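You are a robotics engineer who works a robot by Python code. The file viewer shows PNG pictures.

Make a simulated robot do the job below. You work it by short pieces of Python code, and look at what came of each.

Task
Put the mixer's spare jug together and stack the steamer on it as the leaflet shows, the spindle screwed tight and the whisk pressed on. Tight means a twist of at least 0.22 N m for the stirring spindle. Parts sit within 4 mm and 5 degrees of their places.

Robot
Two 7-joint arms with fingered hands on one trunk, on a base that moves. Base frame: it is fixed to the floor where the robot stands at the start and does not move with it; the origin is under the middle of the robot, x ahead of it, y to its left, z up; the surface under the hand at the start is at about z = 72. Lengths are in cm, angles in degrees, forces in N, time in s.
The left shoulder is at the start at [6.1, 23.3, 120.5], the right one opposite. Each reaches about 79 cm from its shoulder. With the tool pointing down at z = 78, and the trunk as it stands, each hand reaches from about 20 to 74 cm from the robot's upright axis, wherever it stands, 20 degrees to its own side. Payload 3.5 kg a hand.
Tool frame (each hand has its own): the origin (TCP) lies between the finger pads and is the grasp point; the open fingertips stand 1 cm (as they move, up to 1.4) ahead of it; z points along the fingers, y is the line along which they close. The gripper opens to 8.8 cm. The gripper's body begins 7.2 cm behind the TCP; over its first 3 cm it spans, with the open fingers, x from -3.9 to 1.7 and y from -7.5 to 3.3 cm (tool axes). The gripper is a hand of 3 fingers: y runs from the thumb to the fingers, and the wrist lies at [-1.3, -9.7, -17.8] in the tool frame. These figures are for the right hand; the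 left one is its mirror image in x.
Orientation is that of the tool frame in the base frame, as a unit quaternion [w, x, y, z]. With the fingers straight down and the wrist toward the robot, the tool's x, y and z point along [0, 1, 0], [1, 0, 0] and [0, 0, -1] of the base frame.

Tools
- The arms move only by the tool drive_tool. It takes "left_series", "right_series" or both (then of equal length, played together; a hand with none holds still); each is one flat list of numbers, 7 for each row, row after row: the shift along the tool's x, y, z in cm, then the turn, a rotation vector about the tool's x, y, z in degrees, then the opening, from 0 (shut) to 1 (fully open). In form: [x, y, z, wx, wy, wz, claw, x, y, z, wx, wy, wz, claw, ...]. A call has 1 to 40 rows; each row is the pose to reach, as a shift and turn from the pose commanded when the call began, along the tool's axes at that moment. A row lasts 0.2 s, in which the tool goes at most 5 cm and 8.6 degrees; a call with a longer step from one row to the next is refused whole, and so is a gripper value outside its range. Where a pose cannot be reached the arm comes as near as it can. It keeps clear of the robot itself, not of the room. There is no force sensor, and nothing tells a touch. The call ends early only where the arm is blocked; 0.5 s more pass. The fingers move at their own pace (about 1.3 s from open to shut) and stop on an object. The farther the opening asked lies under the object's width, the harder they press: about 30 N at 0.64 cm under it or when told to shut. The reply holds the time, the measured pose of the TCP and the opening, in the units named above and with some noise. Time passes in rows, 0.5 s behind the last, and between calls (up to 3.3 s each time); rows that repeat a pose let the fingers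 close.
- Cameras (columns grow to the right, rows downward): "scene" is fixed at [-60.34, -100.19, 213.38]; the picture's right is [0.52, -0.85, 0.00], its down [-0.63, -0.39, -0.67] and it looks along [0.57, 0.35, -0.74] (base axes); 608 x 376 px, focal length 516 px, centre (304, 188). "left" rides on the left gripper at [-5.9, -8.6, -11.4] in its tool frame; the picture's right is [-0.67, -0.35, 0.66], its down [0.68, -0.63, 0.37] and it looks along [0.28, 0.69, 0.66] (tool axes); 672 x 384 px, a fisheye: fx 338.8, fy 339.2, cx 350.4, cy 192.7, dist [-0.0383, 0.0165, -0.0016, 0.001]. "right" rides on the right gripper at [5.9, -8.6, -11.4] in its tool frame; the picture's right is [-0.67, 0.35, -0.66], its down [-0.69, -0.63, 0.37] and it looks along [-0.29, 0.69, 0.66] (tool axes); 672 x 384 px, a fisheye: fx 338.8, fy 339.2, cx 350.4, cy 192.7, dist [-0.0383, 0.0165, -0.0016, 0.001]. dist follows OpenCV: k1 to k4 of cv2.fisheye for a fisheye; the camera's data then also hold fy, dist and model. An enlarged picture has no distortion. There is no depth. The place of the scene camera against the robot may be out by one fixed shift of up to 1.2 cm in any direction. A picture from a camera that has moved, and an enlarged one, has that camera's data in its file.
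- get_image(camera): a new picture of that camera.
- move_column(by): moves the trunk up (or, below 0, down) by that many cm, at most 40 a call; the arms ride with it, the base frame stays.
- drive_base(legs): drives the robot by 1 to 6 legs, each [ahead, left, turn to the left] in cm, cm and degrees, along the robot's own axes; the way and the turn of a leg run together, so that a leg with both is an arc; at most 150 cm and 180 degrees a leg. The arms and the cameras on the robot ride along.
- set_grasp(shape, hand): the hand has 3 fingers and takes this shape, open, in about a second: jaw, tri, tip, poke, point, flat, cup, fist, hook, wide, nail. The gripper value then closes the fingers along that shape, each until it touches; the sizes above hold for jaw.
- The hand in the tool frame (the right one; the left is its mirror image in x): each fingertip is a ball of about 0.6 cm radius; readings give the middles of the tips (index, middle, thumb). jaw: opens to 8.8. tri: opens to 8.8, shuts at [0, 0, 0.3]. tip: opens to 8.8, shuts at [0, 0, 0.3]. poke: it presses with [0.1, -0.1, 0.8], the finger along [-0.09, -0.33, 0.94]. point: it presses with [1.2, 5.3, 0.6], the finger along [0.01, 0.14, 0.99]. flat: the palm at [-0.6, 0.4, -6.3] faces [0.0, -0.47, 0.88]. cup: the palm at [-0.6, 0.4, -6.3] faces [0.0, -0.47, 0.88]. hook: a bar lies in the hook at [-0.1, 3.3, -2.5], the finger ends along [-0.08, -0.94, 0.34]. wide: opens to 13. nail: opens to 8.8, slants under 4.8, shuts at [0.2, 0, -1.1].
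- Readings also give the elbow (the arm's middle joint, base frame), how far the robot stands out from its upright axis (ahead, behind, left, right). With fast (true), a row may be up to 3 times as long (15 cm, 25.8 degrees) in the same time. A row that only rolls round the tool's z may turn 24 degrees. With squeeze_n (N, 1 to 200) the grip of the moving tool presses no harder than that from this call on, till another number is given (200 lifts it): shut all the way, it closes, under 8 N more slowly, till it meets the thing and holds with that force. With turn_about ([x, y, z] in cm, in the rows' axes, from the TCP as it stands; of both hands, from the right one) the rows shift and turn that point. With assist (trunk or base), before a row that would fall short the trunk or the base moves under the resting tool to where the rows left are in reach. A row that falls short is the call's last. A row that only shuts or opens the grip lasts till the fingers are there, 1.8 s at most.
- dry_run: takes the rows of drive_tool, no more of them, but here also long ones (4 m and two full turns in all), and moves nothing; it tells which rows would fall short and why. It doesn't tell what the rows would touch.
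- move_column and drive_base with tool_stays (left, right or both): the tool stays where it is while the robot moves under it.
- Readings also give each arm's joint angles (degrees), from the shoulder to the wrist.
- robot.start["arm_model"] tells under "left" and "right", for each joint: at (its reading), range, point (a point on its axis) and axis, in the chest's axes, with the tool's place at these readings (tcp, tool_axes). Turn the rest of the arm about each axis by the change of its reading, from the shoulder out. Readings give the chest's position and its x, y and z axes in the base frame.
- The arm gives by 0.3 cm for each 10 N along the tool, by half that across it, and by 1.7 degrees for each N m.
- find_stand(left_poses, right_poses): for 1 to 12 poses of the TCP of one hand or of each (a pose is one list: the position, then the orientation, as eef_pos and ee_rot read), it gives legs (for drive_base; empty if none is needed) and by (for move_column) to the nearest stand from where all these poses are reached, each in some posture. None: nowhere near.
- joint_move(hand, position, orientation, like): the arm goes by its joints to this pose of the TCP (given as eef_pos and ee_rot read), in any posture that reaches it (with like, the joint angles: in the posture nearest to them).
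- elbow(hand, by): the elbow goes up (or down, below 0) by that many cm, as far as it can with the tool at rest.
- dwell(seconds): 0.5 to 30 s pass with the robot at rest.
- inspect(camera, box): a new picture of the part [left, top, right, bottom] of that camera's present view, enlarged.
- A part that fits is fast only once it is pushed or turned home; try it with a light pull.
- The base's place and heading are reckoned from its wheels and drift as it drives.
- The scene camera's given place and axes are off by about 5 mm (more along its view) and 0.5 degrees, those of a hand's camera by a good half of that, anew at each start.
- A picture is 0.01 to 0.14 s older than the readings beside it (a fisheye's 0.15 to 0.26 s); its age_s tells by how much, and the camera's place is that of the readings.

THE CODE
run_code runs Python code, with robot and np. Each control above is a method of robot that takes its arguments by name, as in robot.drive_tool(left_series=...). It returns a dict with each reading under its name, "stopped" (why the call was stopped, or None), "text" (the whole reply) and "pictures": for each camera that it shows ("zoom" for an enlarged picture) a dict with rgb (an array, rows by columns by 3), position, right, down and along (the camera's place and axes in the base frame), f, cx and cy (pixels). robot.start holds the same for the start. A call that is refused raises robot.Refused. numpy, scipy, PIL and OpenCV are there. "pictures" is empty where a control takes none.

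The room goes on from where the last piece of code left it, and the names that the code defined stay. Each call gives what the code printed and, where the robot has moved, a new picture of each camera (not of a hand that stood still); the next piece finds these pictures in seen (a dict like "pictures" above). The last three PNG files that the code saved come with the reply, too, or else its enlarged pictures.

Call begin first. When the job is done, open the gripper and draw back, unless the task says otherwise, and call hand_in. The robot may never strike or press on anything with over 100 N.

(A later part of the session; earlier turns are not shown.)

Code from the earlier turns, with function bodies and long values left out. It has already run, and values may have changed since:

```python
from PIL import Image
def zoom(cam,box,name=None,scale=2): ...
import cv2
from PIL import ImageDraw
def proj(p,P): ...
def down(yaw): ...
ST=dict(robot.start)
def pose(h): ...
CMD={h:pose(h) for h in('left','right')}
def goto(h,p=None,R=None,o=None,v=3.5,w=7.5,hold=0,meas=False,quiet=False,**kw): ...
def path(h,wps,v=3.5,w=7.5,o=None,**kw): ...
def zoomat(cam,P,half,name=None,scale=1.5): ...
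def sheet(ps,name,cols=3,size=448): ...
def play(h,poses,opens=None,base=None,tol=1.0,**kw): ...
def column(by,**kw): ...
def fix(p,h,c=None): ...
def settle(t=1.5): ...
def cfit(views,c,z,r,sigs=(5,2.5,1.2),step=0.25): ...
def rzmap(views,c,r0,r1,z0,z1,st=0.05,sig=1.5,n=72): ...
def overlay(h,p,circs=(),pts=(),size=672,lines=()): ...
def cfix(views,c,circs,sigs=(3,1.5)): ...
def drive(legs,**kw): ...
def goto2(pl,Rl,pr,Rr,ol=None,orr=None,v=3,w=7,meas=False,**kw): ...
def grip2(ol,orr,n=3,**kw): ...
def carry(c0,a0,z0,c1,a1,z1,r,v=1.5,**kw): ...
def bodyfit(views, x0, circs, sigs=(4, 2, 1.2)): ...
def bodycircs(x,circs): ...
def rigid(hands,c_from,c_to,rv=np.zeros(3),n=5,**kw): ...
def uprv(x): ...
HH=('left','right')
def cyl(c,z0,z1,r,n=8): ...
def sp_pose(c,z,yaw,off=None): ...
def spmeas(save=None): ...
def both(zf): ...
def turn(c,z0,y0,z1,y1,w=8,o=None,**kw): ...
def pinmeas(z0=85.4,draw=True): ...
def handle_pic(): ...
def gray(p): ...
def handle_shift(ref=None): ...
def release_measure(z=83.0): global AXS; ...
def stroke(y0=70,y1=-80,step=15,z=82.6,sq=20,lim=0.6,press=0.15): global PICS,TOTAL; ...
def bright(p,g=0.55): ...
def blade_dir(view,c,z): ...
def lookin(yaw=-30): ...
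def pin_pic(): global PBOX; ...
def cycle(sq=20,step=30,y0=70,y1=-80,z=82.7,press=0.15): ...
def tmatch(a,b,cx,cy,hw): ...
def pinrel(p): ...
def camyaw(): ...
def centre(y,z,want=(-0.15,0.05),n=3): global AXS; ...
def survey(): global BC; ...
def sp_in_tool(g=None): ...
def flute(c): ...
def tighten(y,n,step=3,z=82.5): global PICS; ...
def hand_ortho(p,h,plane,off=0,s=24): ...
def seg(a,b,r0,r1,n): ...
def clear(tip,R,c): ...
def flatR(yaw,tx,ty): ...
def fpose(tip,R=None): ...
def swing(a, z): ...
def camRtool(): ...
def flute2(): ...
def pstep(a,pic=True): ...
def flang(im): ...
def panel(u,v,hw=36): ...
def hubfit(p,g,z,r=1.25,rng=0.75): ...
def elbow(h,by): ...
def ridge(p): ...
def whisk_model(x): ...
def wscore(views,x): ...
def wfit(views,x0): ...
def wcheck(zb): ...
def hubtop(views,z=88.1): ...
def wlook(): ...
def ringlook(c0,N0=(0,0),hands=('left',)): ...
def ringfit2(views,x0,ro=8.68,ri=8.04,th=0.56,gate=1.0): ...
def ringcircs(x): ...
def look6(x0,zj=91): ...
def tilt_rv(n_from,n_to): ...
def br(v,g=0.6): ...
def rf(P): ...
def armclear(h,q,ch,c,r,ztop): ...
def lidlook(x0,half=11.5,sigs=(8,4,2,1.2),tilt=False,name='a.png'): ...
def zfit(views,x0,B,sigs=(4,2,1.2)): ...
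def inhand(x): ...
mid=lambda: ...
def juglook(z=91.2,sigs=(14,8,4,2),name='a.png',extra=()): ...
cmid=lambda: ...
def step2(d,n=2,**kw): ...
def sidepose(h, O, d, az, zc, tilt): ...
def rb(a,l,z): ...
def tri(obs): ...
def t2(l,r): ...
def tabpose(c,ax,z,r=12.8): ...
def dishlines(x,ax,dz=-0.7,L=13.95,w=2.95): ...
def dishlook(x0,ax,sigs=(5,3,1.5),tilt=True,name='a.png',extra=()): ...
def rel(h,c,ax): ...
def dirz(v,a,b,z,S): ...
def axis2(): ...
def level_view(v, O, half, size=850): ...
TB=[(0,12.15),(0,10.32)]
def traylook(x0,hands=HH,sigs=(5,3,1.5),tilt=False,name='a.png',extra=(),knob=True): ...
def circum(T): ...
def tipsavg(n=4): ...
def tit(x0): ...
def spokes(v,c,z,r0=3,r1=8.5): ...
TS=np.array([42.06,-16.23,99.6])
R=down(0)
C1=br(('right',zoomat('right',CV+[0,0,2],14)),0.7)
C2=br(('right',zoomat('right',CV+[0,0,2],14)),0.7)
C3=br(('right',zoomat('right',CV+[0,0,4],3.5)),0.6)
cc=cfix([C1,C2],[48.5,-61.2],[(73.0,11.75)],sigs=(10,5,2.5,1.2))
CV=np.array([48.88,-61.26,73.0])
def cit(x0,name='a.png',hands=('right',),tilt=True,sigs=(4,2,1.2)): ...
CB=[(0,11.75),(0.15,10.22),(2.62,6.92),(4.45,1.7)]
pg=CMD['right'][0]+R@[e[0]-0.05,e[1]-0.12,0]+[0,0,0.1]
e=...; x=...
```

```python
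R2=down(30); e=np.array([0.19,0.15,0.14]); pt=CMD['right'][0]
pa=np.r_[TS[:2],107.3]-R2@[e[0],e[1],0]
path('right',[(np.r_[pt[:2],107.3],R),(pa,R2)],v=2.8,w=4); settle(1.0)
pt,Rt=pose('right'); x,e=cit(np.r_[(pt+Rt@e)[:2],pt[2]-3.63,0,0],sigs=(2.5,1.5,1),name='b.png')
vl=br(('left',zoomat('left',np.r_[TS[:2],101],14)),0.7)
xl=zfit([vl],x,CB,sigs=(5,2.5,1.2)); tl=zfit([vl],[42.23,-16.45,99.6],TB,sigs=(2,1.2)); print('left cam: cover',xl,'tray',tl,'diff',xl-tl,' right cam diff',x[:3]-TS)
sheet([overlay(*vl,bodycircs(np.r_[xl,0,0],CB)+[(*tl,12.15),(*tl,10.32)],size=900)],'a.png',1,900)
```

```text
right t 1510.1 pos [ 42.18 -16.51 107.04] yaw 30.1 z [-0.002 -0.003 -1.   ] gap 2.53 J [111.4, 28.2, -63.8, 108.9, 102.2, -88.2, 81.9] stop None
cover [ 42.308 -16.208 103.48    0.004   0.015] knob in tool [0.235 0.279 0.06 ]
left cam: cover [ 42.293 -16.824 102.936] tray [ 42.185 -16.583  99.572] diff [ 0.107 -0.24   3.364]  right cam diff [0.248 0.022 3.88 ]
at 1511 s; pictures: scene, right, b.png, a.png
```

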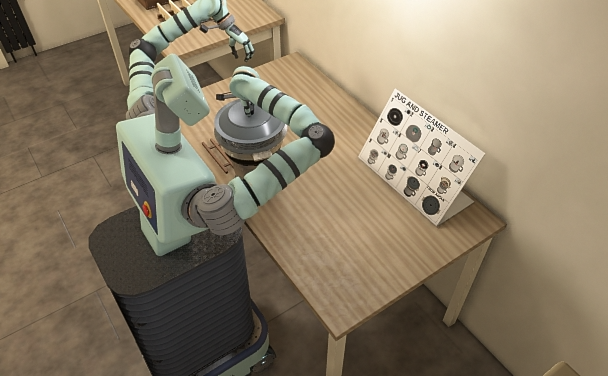

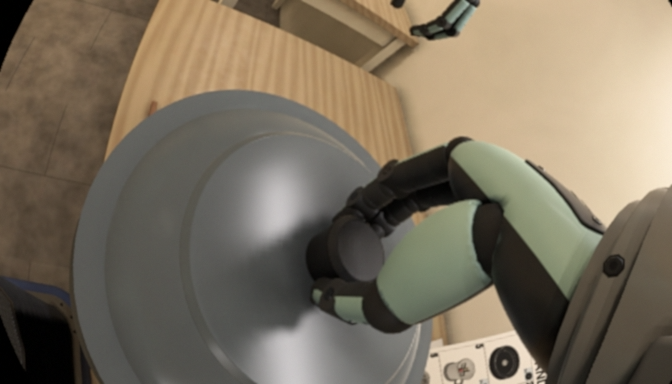

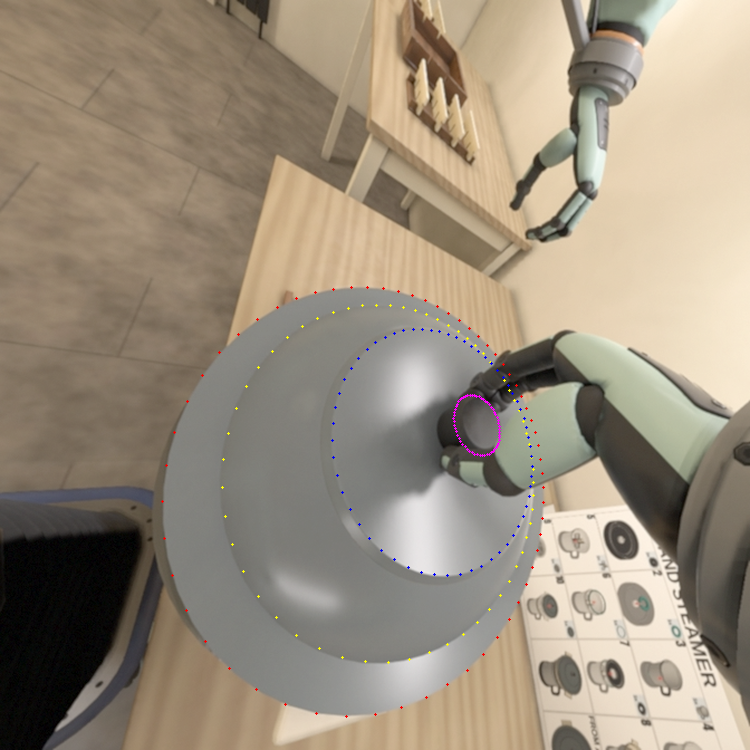

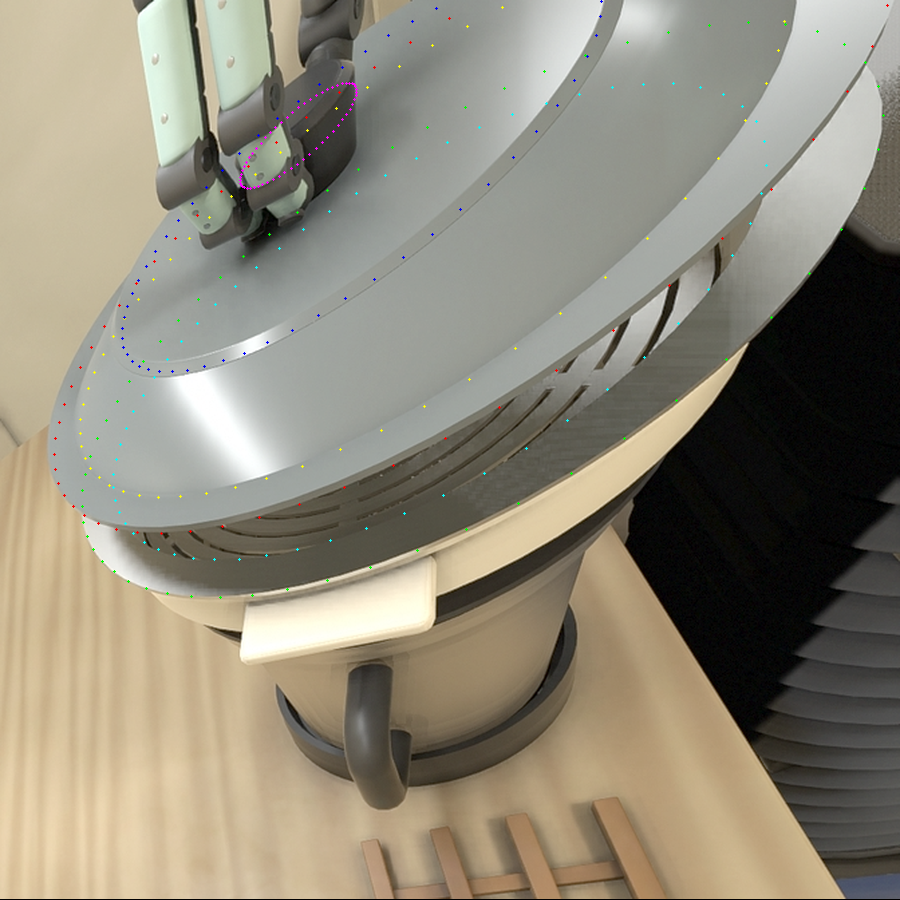

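```python
p=CMD['right'][0]+[-0.24,0.0,0]
goto('right',p+[0,0,-2.1],R2,v=1.0); settle(0.8)
pt,Rt=pose('right'); x,e=cit(np.r_[(pt+Rt@e)[:2],pt[2]-3.6,0,0],sigs=(2,1.2),name='b.png'); print('diff',x[:3]-TS)
d=np.clip(TS[:2]-x[:2],-0.2,0.2)
goto('right',CMD['right'][0]+np.r_[d,-0.3],R2,v=1.0)
for i in range(8):
    p=CMD['right'][0]+[0,0,-0.3]; goto('right',p,R2,v=1,quiet=True); pm=pose('right')[0]; print(p.round(2),pm.round(2),'defl %.2f'%(pm[2]-p[2]),ST['right_finger_gap'])
    if pm[2]-p[2]>0.2 or p[2]<103.0: break
settle(0.5)
pt,Rt=pose('right'); x,e=cit(np.r_[(pt+Rt@e)[:2],pt[2]-3.55,0,0],sigs=(2,1.2)); print('diff',x[:3]-TS)
```

```text
right t 1512.8 pos [ 41.93 -16.56 105.14] yaw 30.1 z [ 0.001 -0.003 -1.   ] gap 2.55 J [109.4, 27.8, -65.3, 110.8, 98.9, -87.3, 83.2] stop None
cover [ 41.975 -16.332 101.456  -0.      0.021] knob in tool [0.246 0.194 0.183]
diff [-0.085 -0.102  1.856]
right t 1514.1 pos [ 42.   -16.39 104.67] yaw 30.1 z [-0.002 -0.003 -1.   ] gap 2.51 J [109.1, 27.6, -65.6, 110.8, 98.4, -87.1, 83.3] stop None
[ 41.87 -16.37 104.6 ] [ 42.02 -16.47 104.48] defl -0.12 2.51
[ 41.87 -16.37 104.3 ] [ 41.94 -16.44 104.36] defl 0.06 2.56
[ 41.87 -16.37 104.  ] [ 42.13 -16.4  103.9 ] defl -0.10 2.56
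[ 41.87 -16.37 103.7 ] [ 42.01 -16.56 103.68] defl -0.02 2.56
[ 41.87 -16.37 103.4 ] [ 41.86 -16.48 103.5 ] defl 0.10 2.56
[ 41.87 -16.37 103.1 ] [ 41.83 -16.46 103.48] defl 0.38 2.57
cover [ 42.001 -16.184  99.853   0.007   0.006] knob in tool [0.151 0.314 0.129]
diff [-0.059  0.046  0.253]
at 1518 s; pictures: scene, right, b.png, a.png
```

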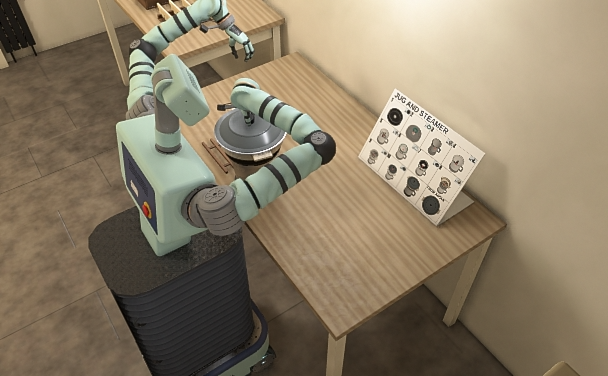

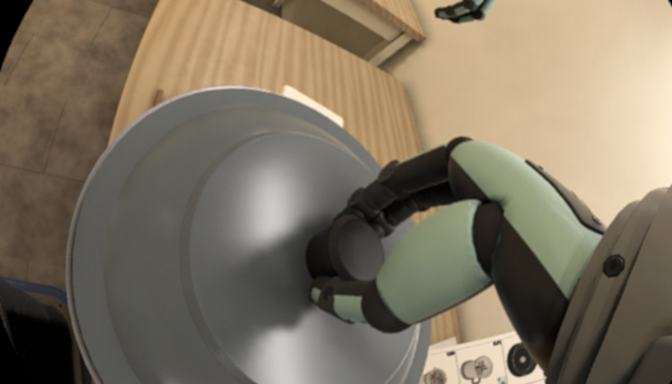

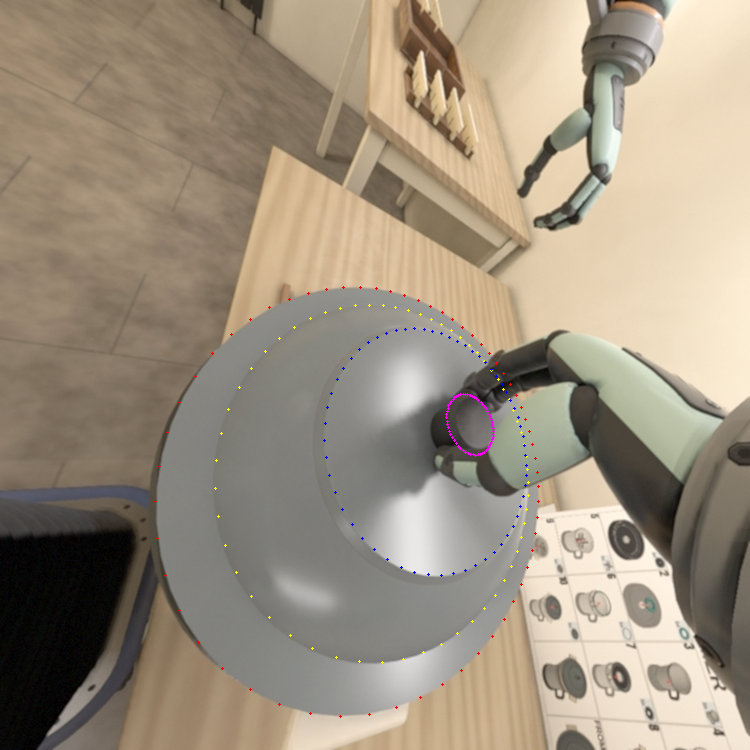

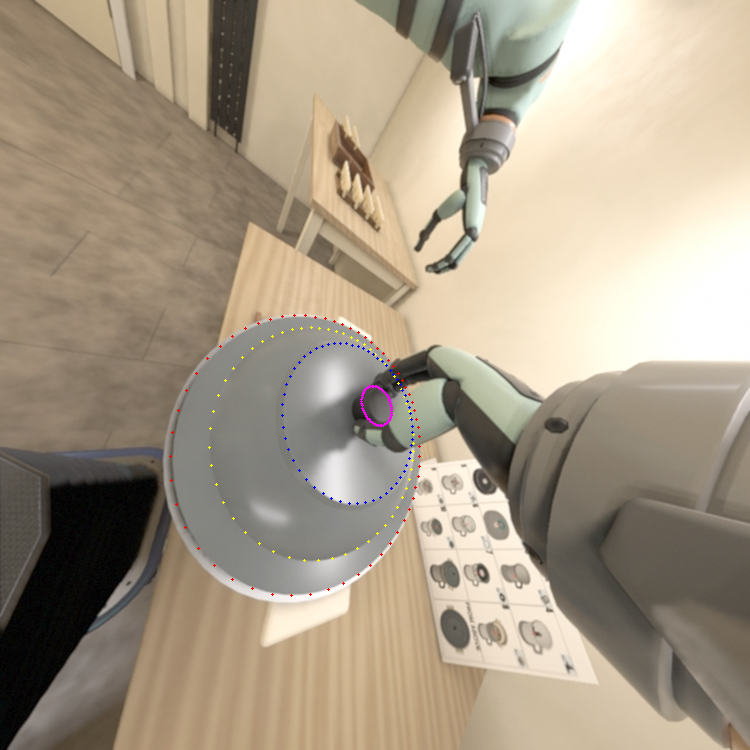

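```python
goto('right',CMD['right'][0]+[0,0,0.3],R2,v=1)
play('right',[CMD['right']]*2,[0.6]*2); settle(0.6)
goto('right',CMD['right'][0]+[0,0,7],R2,v=1.5); settle(1.0)
x,e=cit(np.r_[TS[:2],99.85,0,0],sigs=(2,1.2),name='b.png')
goto('right',rb(46,-16,112),5)
column(10)
drive([[-32,0,0],[0,14,0]])
BC=np.r_[42.1,-16.3,0]
pl,Rl=sidepose('left',BC,41,-65,99.5,40); pr,Rr=sidepose('right',BC,41,20,99.5,40)
goto2(pl+[0,0,14],Rl,pr+[0,0,14],Rr,meas=True); goto2(pl,Rl,pr,Rr); settle(1.5)
SV4=[br((h,zoomat(h,np.r_[BC[:2],90],19)),0.8) for h in HH]
sheet([level_view(v_,np.r_[BC[:2],87],19,950) for v_ in SV4],'a.png',2,950)
```

```text
right t 1518.3 pos [ 41.83 -16.45 103.5 ] yaw 29.9 z [-0.001  0.003 -1.   ] gap 2.52 J [106.8, 27.0, -65.6, 111.8, 95.9, -87.6, 84.2] stop None
right t 1523.0 pos [ 42.   -16.41 110.28] yaw 30.0 z [-0.001 -0.002 -1.   ] gap 5.34 J [114.6, 29.0, -61.4, 106.8, 107.3, -90.1, 80.9] stop None
cover [ 42.288 -16.137  99.901   0.004  -0.002] knob in tool [0.118 0.43  6.929]
right t 1526.7 pos [ 38.58 -47.49 111.88] yaw 5.1 z [-0.     0.006 -1.   ] gap 5.34 J [97.4, 79.2, -53.1, 121.2, 118.3, -90.2, 68.0] stop None
chest [1.67, -14.18, 122.54] [0.9167, -0.3938, -0.0675] L [63.73, 2.7, 118.07] R [38.6, -47.58, 121.74]
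robot [-21.27, 10.43, -23.1] L [39.82, 27.93, 118.09] R [14.85, -22.21, 121.84] [53.8, 26.5, 57.3, 51.8]
left t 1534.6 pos [ 37.14  12.36 110.34] yaw -56.9 z [ 0.346 -0.535 -0.771] gap 2.7 J [23.5, 64.5, -12.1, 114.2, 77.7, -34.4, 11.4] stop None
right t 1534.6 pos [ 18.15 -33.35 110.28] yaw 11.9 z [ 0.629  0.134 -0.766] gap 5.35 J [41.0, 83.5, -42.7, 113.3, 60.0, -8.9, 30.2] stop None
left t 1537.2 pos [37.34 12.48 96.26] yaw -57.1 z [ 0.345 -0.536 -0.77 ] gap 2.7 J [17.3, 57.6, -24.7, 102.9, 82.9, -14.8, -18.6] stop None
right t 1537.2 pos [ 18.27 -33.36  96.27] yaw 12.0 z [ 0.63   0.136 -0.765] gap 5.35 J [28.6, 68.0, -44.0, 101.5, 46.0, 1.2, 20.6] stop None
left azimuth of camera 115.2 dist 41.5 z 99.8
right azimuth of camera -160.6 dist 41.2 z 99.5
at 1539 s; pictures: scene, right, left, b.png, a.png
```

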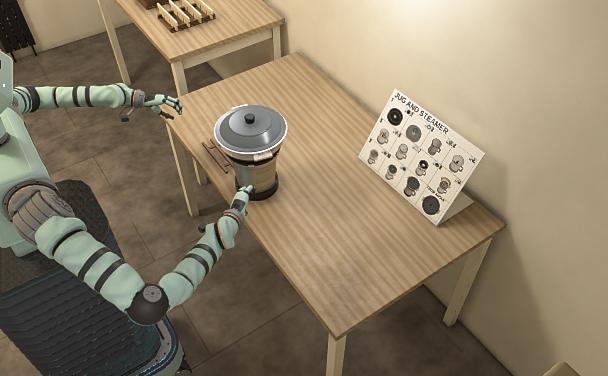

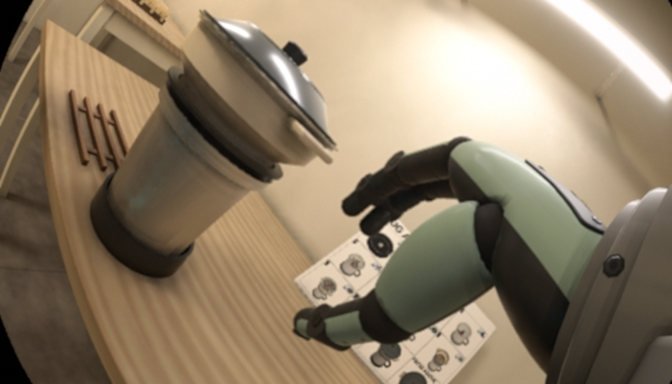

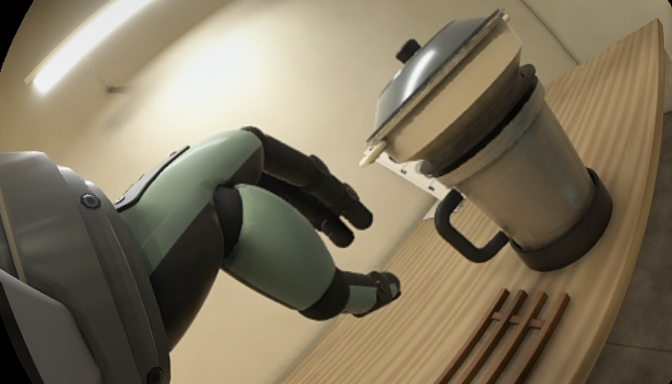

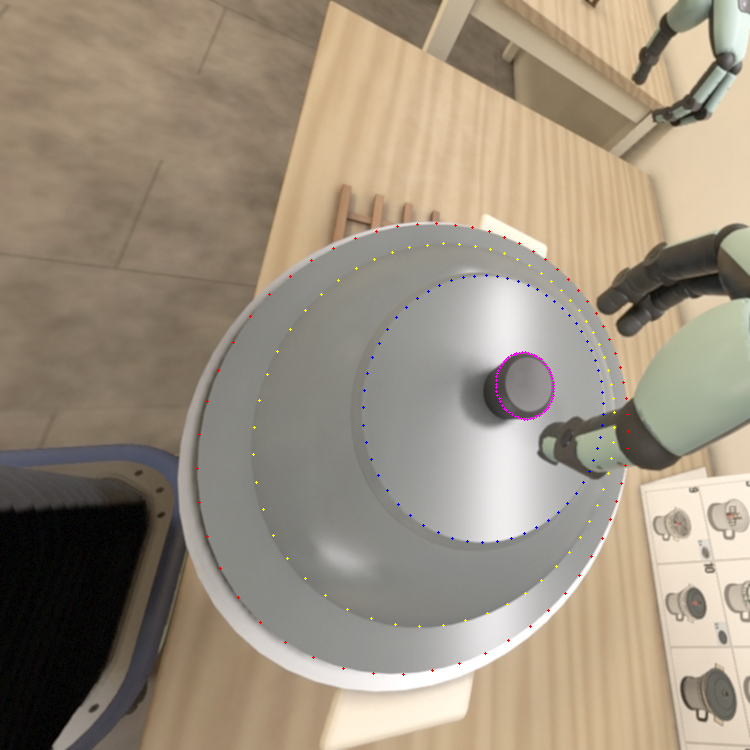

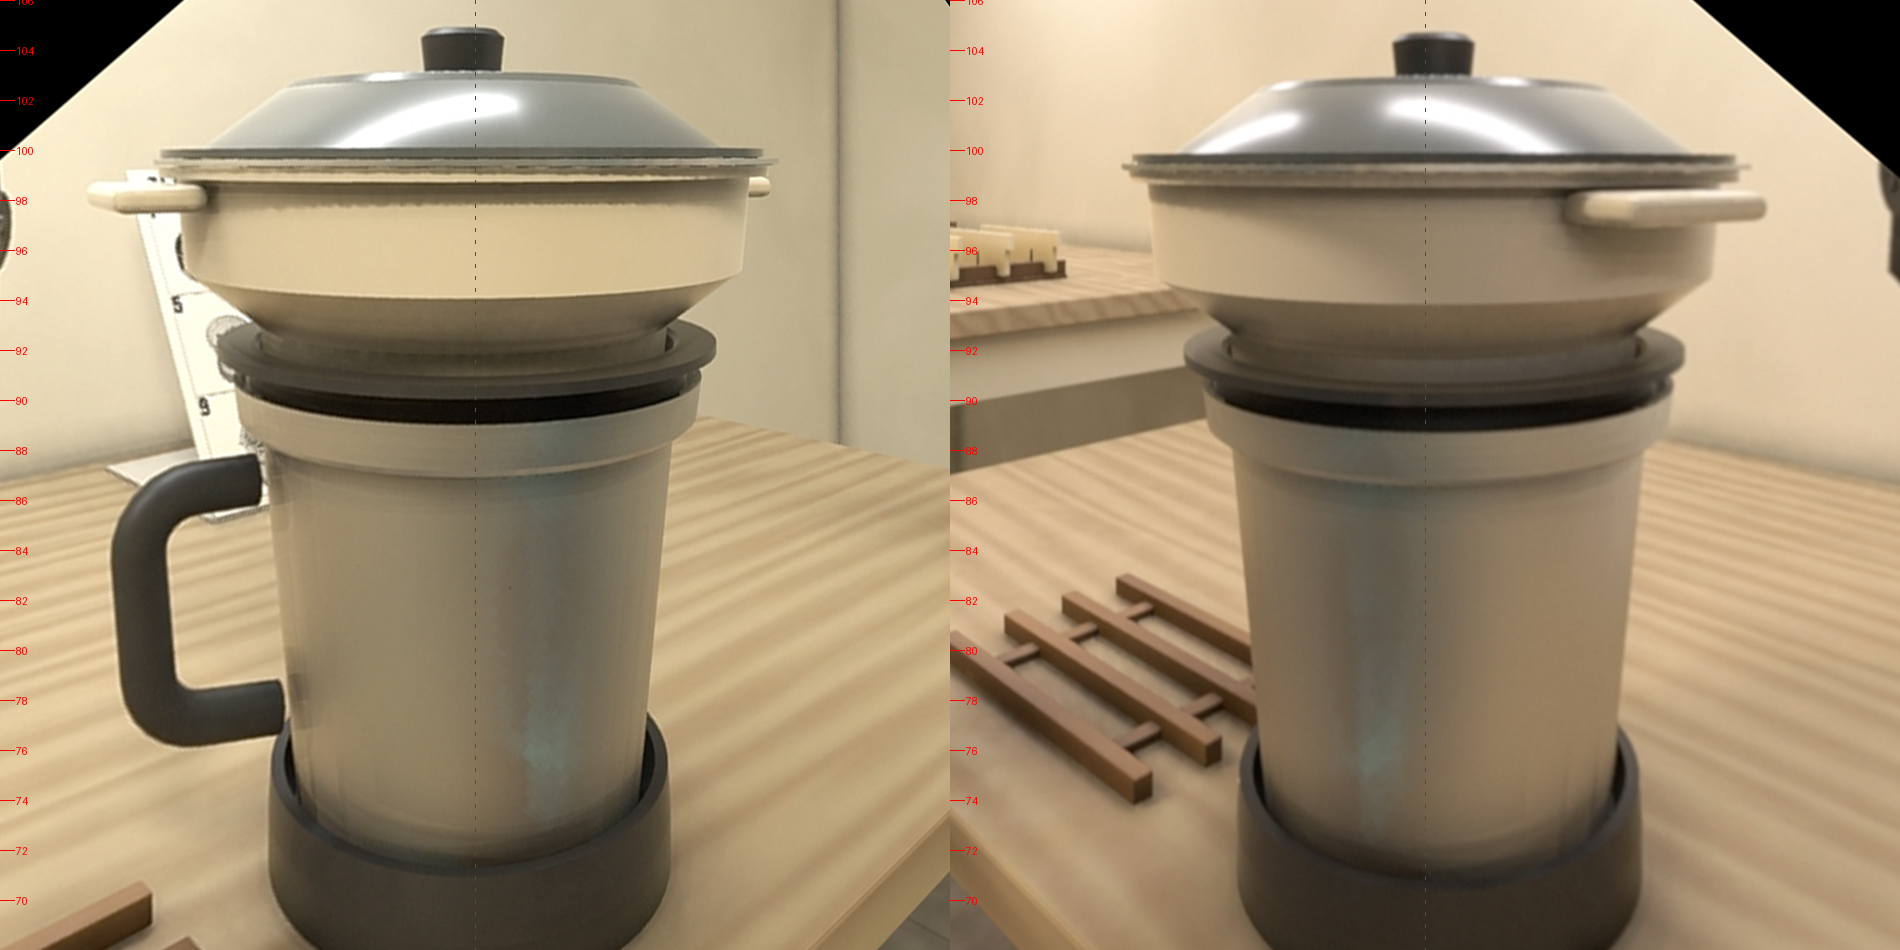

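```python
def levelimg(v,O,half=19,size=1900):
    h,p=v; q=fix(p,h); o=np.array(q['position']); a=np.array(O)-o; a[2]=0; dh=np.linalg.norm(a); a/=dh
    r=np.cross(a,[0,0,1]); g=np.linspace(-half,half,size); X,Z=np.meshgrid(g,-g)
    P=np.array(O)+X.ravel()[:,None]*r+Z.ravel()[:,None]*np.array([0,0,1.])
    uv=proj(q,P).astype(np.float32).reshape(size,size,2)
    return cv2.remap(p['rgb'],uv[...,0],uv[...,1],cv2.INTER_CUBIC),r,dh,o
def crops(v):
    I,r,dh,o=levelimg(v,np.r_[BC[:2],87]); ims=[]
    for z,w in[(99.6,12.3),(96,11.2),(91.6,9.7),(74,8.1)]:
        for s in(-1,1):
            cx=int(950+s*w*50); cy=int((106-z)*50)
            im=Image.fromarray(I[cy-75:cy+75,cx-60:cx+60]).resize((240,300),Image.BICUBIC); d=ImageDraw.Draw(im)
            for k_ in range(-2,3):
                xx=120+k_*50; d.line([xx,0,xx,10],fill='red'); d.line([xx,290,xx,300],fill='red'); d.text((xx-12,12),'%.1f'%(s*w+k_*0.5),fill='red')
            ims.append(im)
    W=Image.new('RGB',(1920,300))
    for i,im in enumerate(ims): W.paste(im,(240*i,0))
    return W
# circle fits of each part in both views together
parts={'base':[(75.55,8.0)],'collar':[(91.14,9.17),(89.4,9.15)],'lid':[(92.5,9.8),(92.15,9.8)],'dish':[(95.0,11.0)],'tray':[(99.6,12.15)],'cover':[(99.9,11.75)]}
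W=Image.new('RGB',(1920,600))
for i,v_ in enumerate(SV4): W.paste(crops(v_),(0,300*i))
W.save('a.png')
```

```text
at 1539 s; pictures: a.png
```

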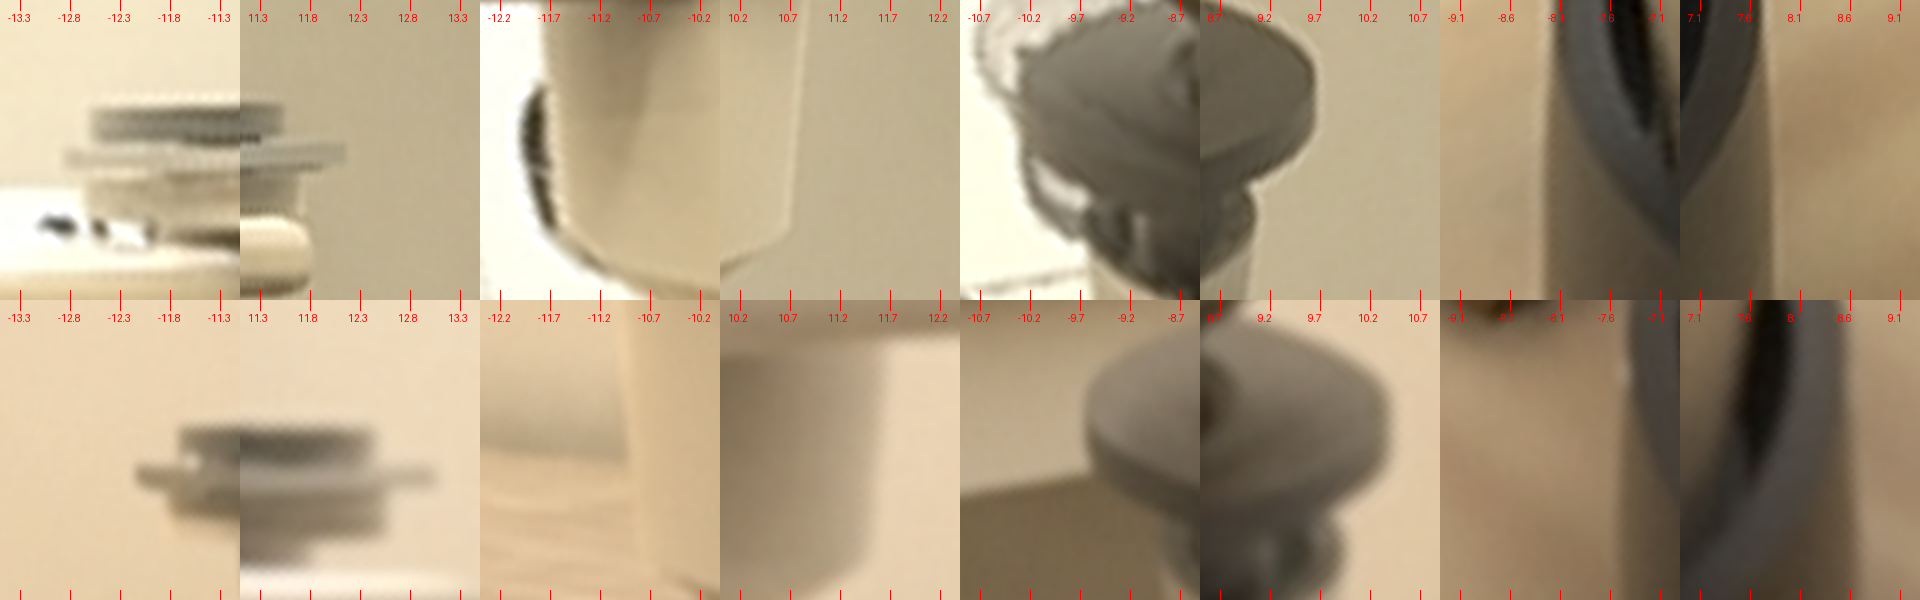

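```python
goto2(pl+[0,0,16],Rl,pr+[0,0,16],Rr)
goto2(rb(50,40,120),-80,rb(46,-18,121),5)
drive([[0,-14,0],[31.5,0,0]])
column(-8)
x0,y0,t0=ST['robot x, y, heading']; print(rf(BC))
R2=down(30)
goto('right',np.r_[BC[:2],112],R2,o=0.55); goto('right',np.r_[BC[:2],109],R2,v=2); settle(1.5)
def covtray(x0,sigs=(12,6,3,1.5,1)):
    v=br(('right',zoomat('right',x0[:3]+[0,0,1],14)),0.7)
    xc=zfit([v],x0,CB,sigs)
    # tray edge: only outside the cover
    xt=cfix([v],xc[:2]+[-0.1,-0.1],[(99.6+(0 if x0[2]>100.1 else xc[2]-99.92),12.15)],sigs=(1.0,0.8))
    print('cover',xc,'tray',xt,'diff',xc[:2]-xt)
    sheet([overlay(*v,bodycircs(np.r_[xc,0,0],CB)+[(*xt,99.6,12.15)],size=1100)],'a.png',1,1100); return xc,xt
xc,xt=covtray(np.r_[BC[:2],99.9])
```

```text
left t 1541.5 pos [ 37.23  12.42 112.48] yaw -57.0 z [ 0.35  -0.539 -0.766] gap 2.7 J [25.7, 66.9, -12.2, 114.5, 79.0, -34.8, 13.7] stop None
right t 1541.5 pos [ 18.39 -33.2  112.38] yaw 12.0 z [ 0.63   0.136 -0.765] gap 5.35 J [45.6, 85.7, -45.3, 113.8, 63.3, -9.6, 30.5] stop None
left t 1544.5 pos [ 40.4   27.5  120.07] yaw -79.7 z [ 0.002  0.002 -1.   ] gap 2.7 J [64.2, 79.6, -29.7, 74.8, 146.0, -108.3, -6.9] stop None
right t 1544.5 pos [ 13.98 -24.2  121.03] yaw 5.0 z [ 0.003 -0.003 -1.   ] gap 5.35 J [90.1, 77.9, -57.3, 115.9, 114.7, -84.6, 59.5] stop None
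robot [1.36, -14.14, -23.1] L [63.16, 2.9, 120.16] R [36.82, -48.97, 121.21] [54.1, 26.3, 56.6, 53.2]
chest [3.0, -14.94, 114.47] [0.911, -0.3856, -0.1462] L [63.32, 2.85, 112.21] R [37.01, -48.95, 113.26]
[38.3 14. ]
right t 1552.7 pos [ 42.24 -16.17 111.81] yaw 29.7 z [ 0.003 -0.002 -1.   ] gap 4.9 J [113.4, 28.7, -63.1, 104.1, 106.1, -87.6, 78.0] stop None
right t 1553.5 pos [ 42.21 -16.42 108.84] yaw 29.7 z [ 0.003  0.001 -1.   ] gap 4.9 J [110.3, 28.2, -65.2, 106.7, 101.3, -85.8, 79.3] stop None
cover [ 42.119 -15.777  99.796] tray [ 41.988 -15.889] diff [0.131 0.113]
at 1555 s; pictures: scene, right, left, a.png
```

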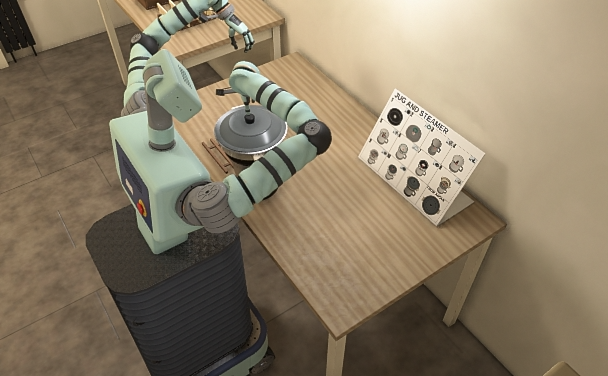

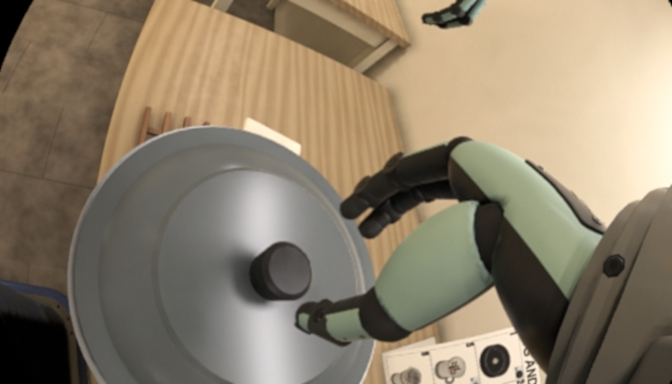

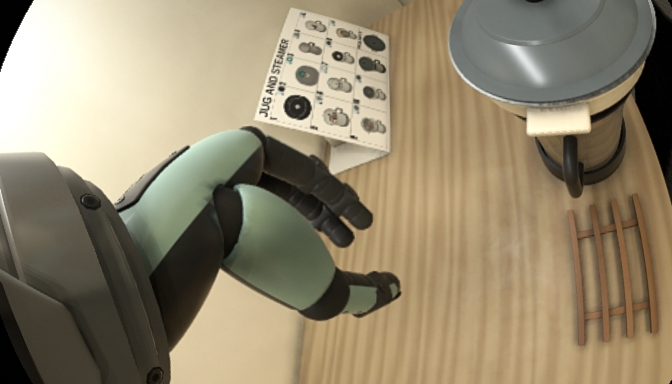

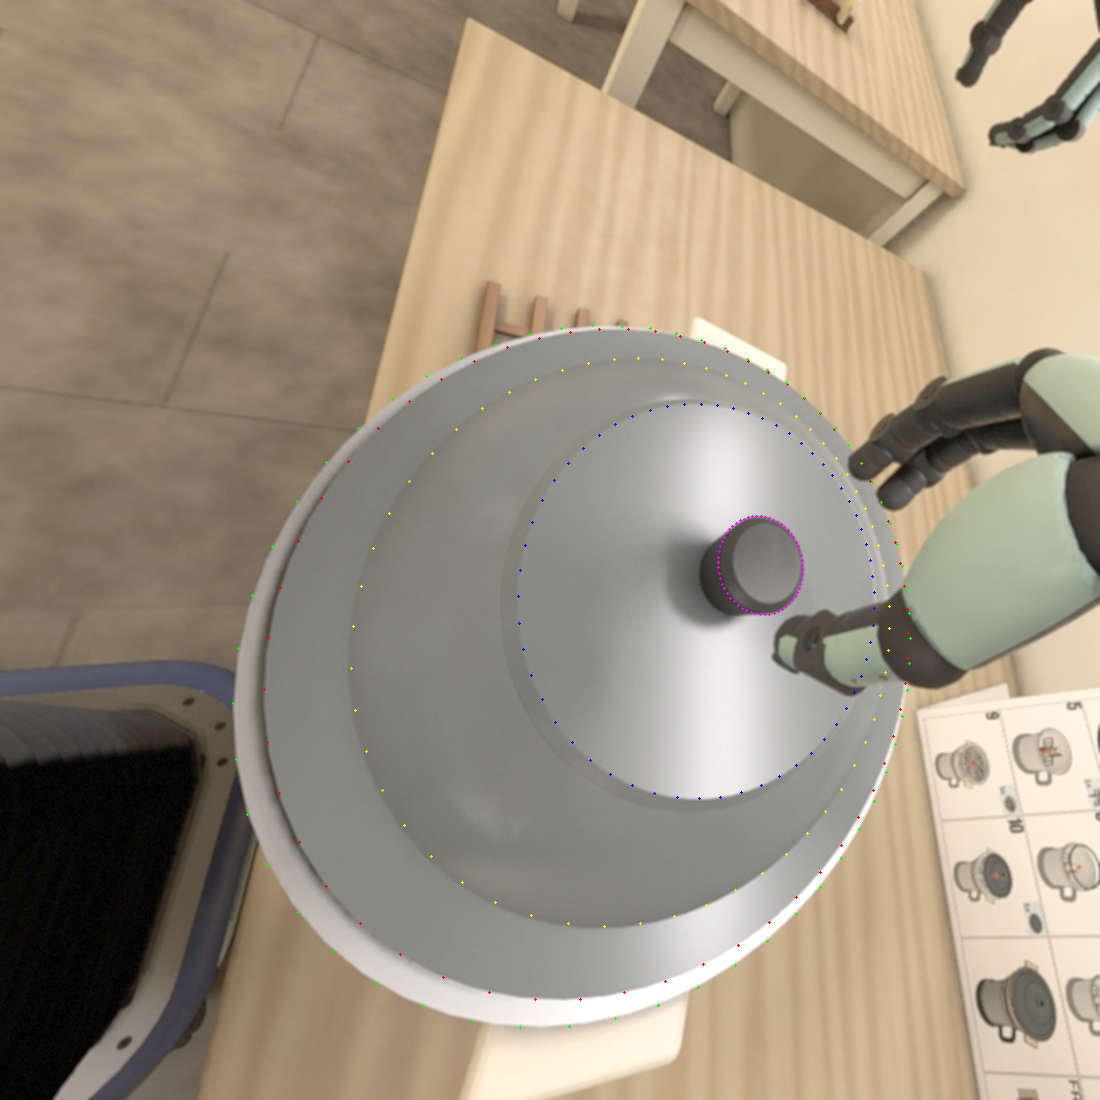

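```python
pg=np.r_[xc[:2],103.55]+R2@[-0.1,-0.12,0]
goto('right',pg+[0,0,2.5],R2,v=1.5); goto('right',pg,R2,v=0.8); settle(1.0)
x,e=cit(np.r_[xc,0,0],tilt=False,sigs=(2.5,1.5,1),name='b.png'); tgt=x[:2]+[-0.16,-0.15]
if abs(e[0]-0.1)>0.12 or abs(e[1]-0.14)>0.12:
    pg=pg+R2@[e[0]-0.1,e[1]-0.14,0]; goto('right',pg,R2,v=0.8); settle(0.6)
play('right',[CMD['right']]*2,[0.33]*2,squeeze_n=200); play('right',[CMD['right']]*2,[0.255]*2); tipsavg(2)
goto('right',pg+[0,0,0.4],R2,v=0.4); settle(0.8)
x,e=cit(np.r_[x[:2],100.2,0,0],tilt=False,sigs=(2,1.2),name='b.png'); print('to go',tgt-x[:2])
goto('right',CMD['right'][0]+np.r_[np.clip(tgt-x[:2],-0.3,0.3),0],R2,v=0.4); settle(0.8)
goto('right',CMD['right'][0]+[0,0,-0.55],R2,v=0.4); settle(0.5)
play('right',[CMD['right']]*2,[0.55]*2); settle(0.6)
goto('right',np.r_[xc[:2],109],R2,v=1.5); settle(1.5)
xc,xt=covtray(np.r_[tgt,99.9],sigs=(3,1.5,1))
```

```text
right t 1555.8 pos [ 42.22 -15.97 105.75] yaw 29.7 z [ 0.002 -0.001 -1.   ] gap 4.9 J [107.5, 26.8, -67.5, 107.9, 96.3, -84.2, 80.6] stop None
right t 1557.4 pos [ 42.03 -16.1  103.57] yaw 29.7 z [ 0.003  0.001 -1.   ] gap 4.9 J [103.7, 25.7, -68.4, 109.0, 92.0, -84.2, 81.5] stop None
cover [ 42.217 -15.801  99.881   0.      0.   ] knob in tool [0.284 0.145 0.189]
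right t 1559.1 pos [ 42.11 -16.   103.57] yaw 29.8 z [ 0.003 -0.002 -1.   ] gap 4.96 J [103.8, 25.6, -68.4, 109.1, 91.9, -84.3, 81.8] stop None
1563 [ 0.73  1.72  0.28 -0.73  1.74  0.25  0.02 -1.94  0.18] (array([-0.02, -0.03]), 1.91) 2.32
right t 1563.6 pos [ 42.05 -15.95 103.65] yaw 29.8 z [ 0.001 -0.003 -1.   ] gap 2.41 J [104.1, 25.6, -68.4, 109.0, 92.3, -84.3, 81.8] stop None
cover [ 42.008 -15.942 100.007   0.      0.   ] knob in tool [ 0.068 -0.021  0.153]
to go [ 0.049 -0.009]
right t 1565.1 pos [ 42.2  -15.94 103.59] yaw 29.8 z [ 0.  0. -1.] gap 2.51 J [104.1, 25.6, -68.3, 108.9, 92.3, -84.3, 81.7] stop None
right t 1566.8 pos [ 42.1  -15.72 103.55] yaw 29.8 z [ 0.  0. -1.] gap 2.4 J [103.9, 25.3, -68.5, 108.7, 91.9, -84.1, 81.7] stop None
right t 1571.6 pos [ 42.14 -15.96 108.75] yaw 29.7 z [ 0.003 -0.002 -1.   ] gap 4.73 J [109.8, 27.3, -65.0, 106.3, 100.7, -86.2, 79.7] stop None
cover [ 42.368 -15.632  99.891] tray [ 42.213 -15.757] diff [0.156 0.125]
at 1573 s; pictures: scene, right, b.png, a.png
```

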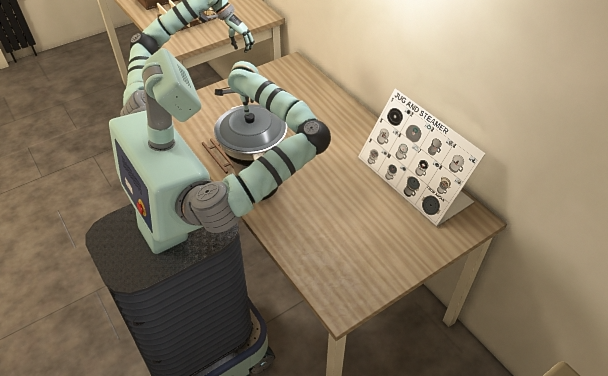

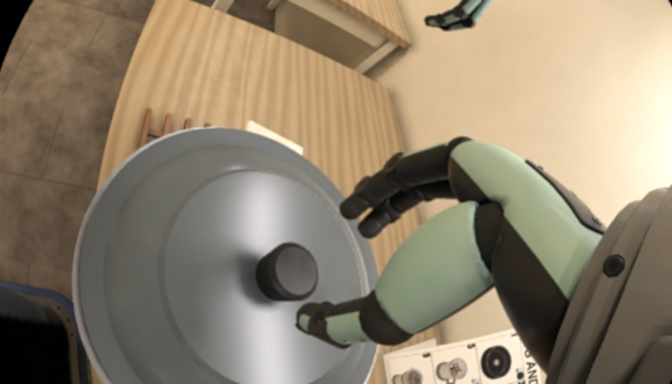

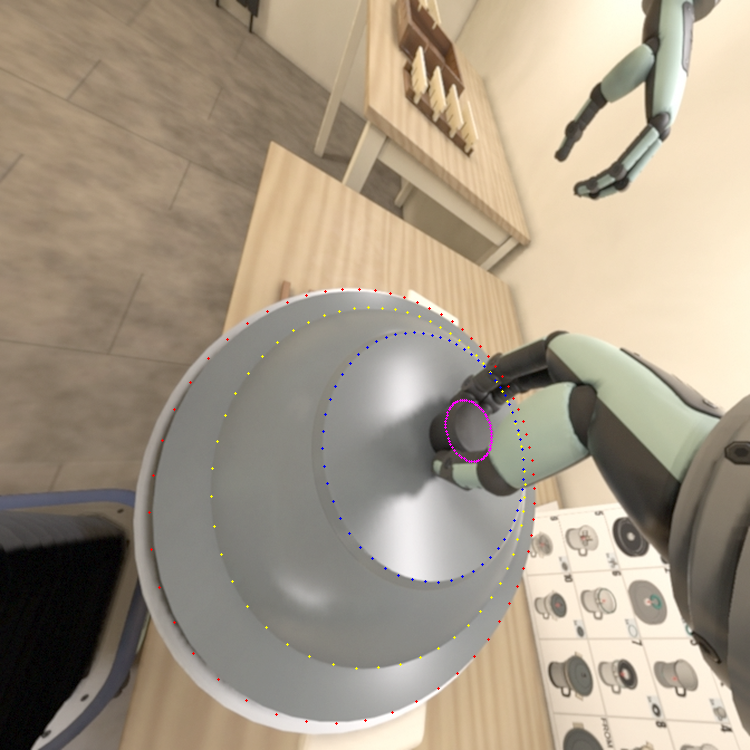

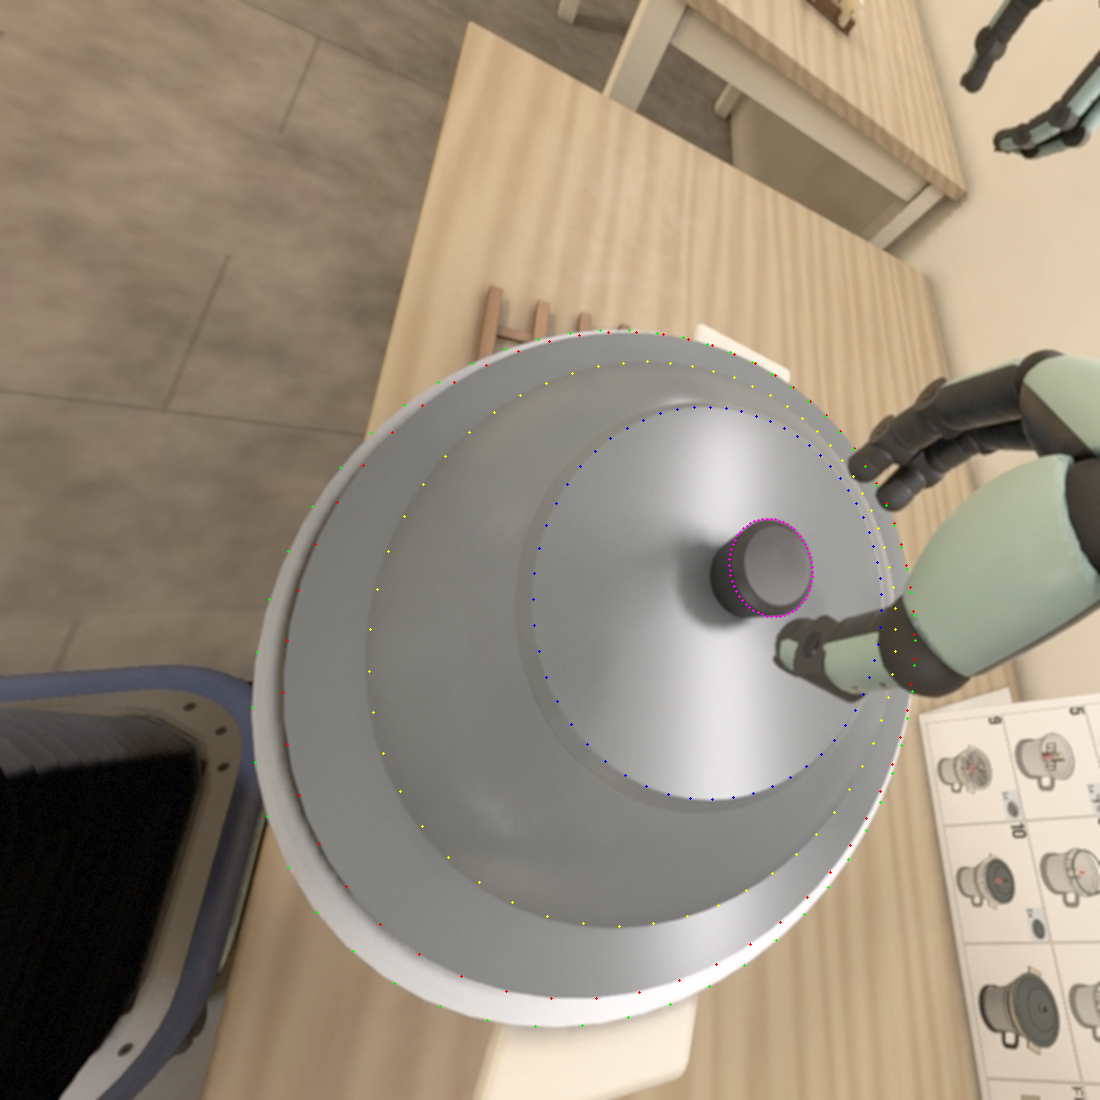

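```python
L0=br(('left',zoom('left',[440,0,660,200],None)),0.8)
pg=np.r_[42.25,-15.7,103.65]+R2@[-0.1,-0.12,0]
goto('right',pg+[0,0,2.5],R2,v=1.5); goto('right',pg,R2,v=0.8); settle(1.0)
x,e=cit(np.r_[xc,0,0],tilt=False,sigs=(2.5,1.5,1),name='b.png')
if abs(e[0]-0.15)>0.12 or abs(e[1]-0.14)>0.12:
    pg=pg+R2@[e[0]-0.15,e[1]-0.14,0]; goto('right',pg,R2,v=0.8); settle(0.6)
play('right',[CMD['right']]*2,[0.33]*2,squeeze_n=200); play('right',[CMD['right']]*2,[0.255]*2); tipsavg(2)
p0=pose('right')[0]
goto('right',pg+[0,0,0.8],R2,v=0.4); settle(0.8)
goto('right',pg+[-0.2,-0.18,0.75],R2,v=0.4); settle(0.8); print('moved',pose('right')[0]-p0)
xc,xt=covtray(np.r_[x[:2]+[-0.15,-0.15],100.45],sigs=(2,1.2,1))
L1=br(('left',zoom('left',[440,0,660,200],None)),0.8)
sheet([overlay(*L0,size=800),overlay(*L1,size=800)],'b.png',2,800)
```

```text
right t 1573.8 pos [ 42.34 -15.93 105.83] yaw 29.8 z [ 0.002 -0.001 -1.   ] gap 4.73 J [106.8, 26.6, -67.1, 107.9, 96.0, -84.6, 80.6] stop None
right t 1575.2 pos [ 42.29 -16.   103.5 ] yaw 29.7 z [ 0.006 -0.001 -1.   ] gap 4.76 J [104.2, 25.8, -69.0, 108.8, 91.8, -83.4, 81.4] stop None
cover [ 42.291 -15.657  99.977   0.      0.   ] knob in tool [0.283 0.197 0.072]
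right t 1576.7 pos [ 42.29 -15.96 103.53] yaw 29.7 z [ 0.006 -0.001 -1.   ] gap 4.78 J [104.3, 25.6, -69.0, 108.7, 91.9, -83.5, 81.5] stop None
1580 [ 0.7   1.78  0.28 -0.72  1.8   0.32  0.15 -1.85  0.24] (array([-0.03,  0.04]), 1.89) 2.56
right t 1581.0 pos [ 42.32 -15.8  104.03] yaw 29.7 z [ 0.003 -0.002 -1.   ] gap 2.53 J [105.2, 25.7, -68.6, 108.3, 93.1, -83.7, 81.3] stop None
right t 1582.5 pos [ 42.19 -16.08 104.16] yaw 29.7 z [ 0.002 -0.001 -1.   ] gap 2.48 J [105.0, 26.2, -68.6, 109.0, 93.0, -83.7, 81.4] stop None
moved [-0.12 -0.18  0.77]
cover [ 42.086 -16.009 100.433] tray [ 42.4   -16.061] diff [-0.314  0.052]
at 1583 s; pictures: scene, right, a.png, b.png
```

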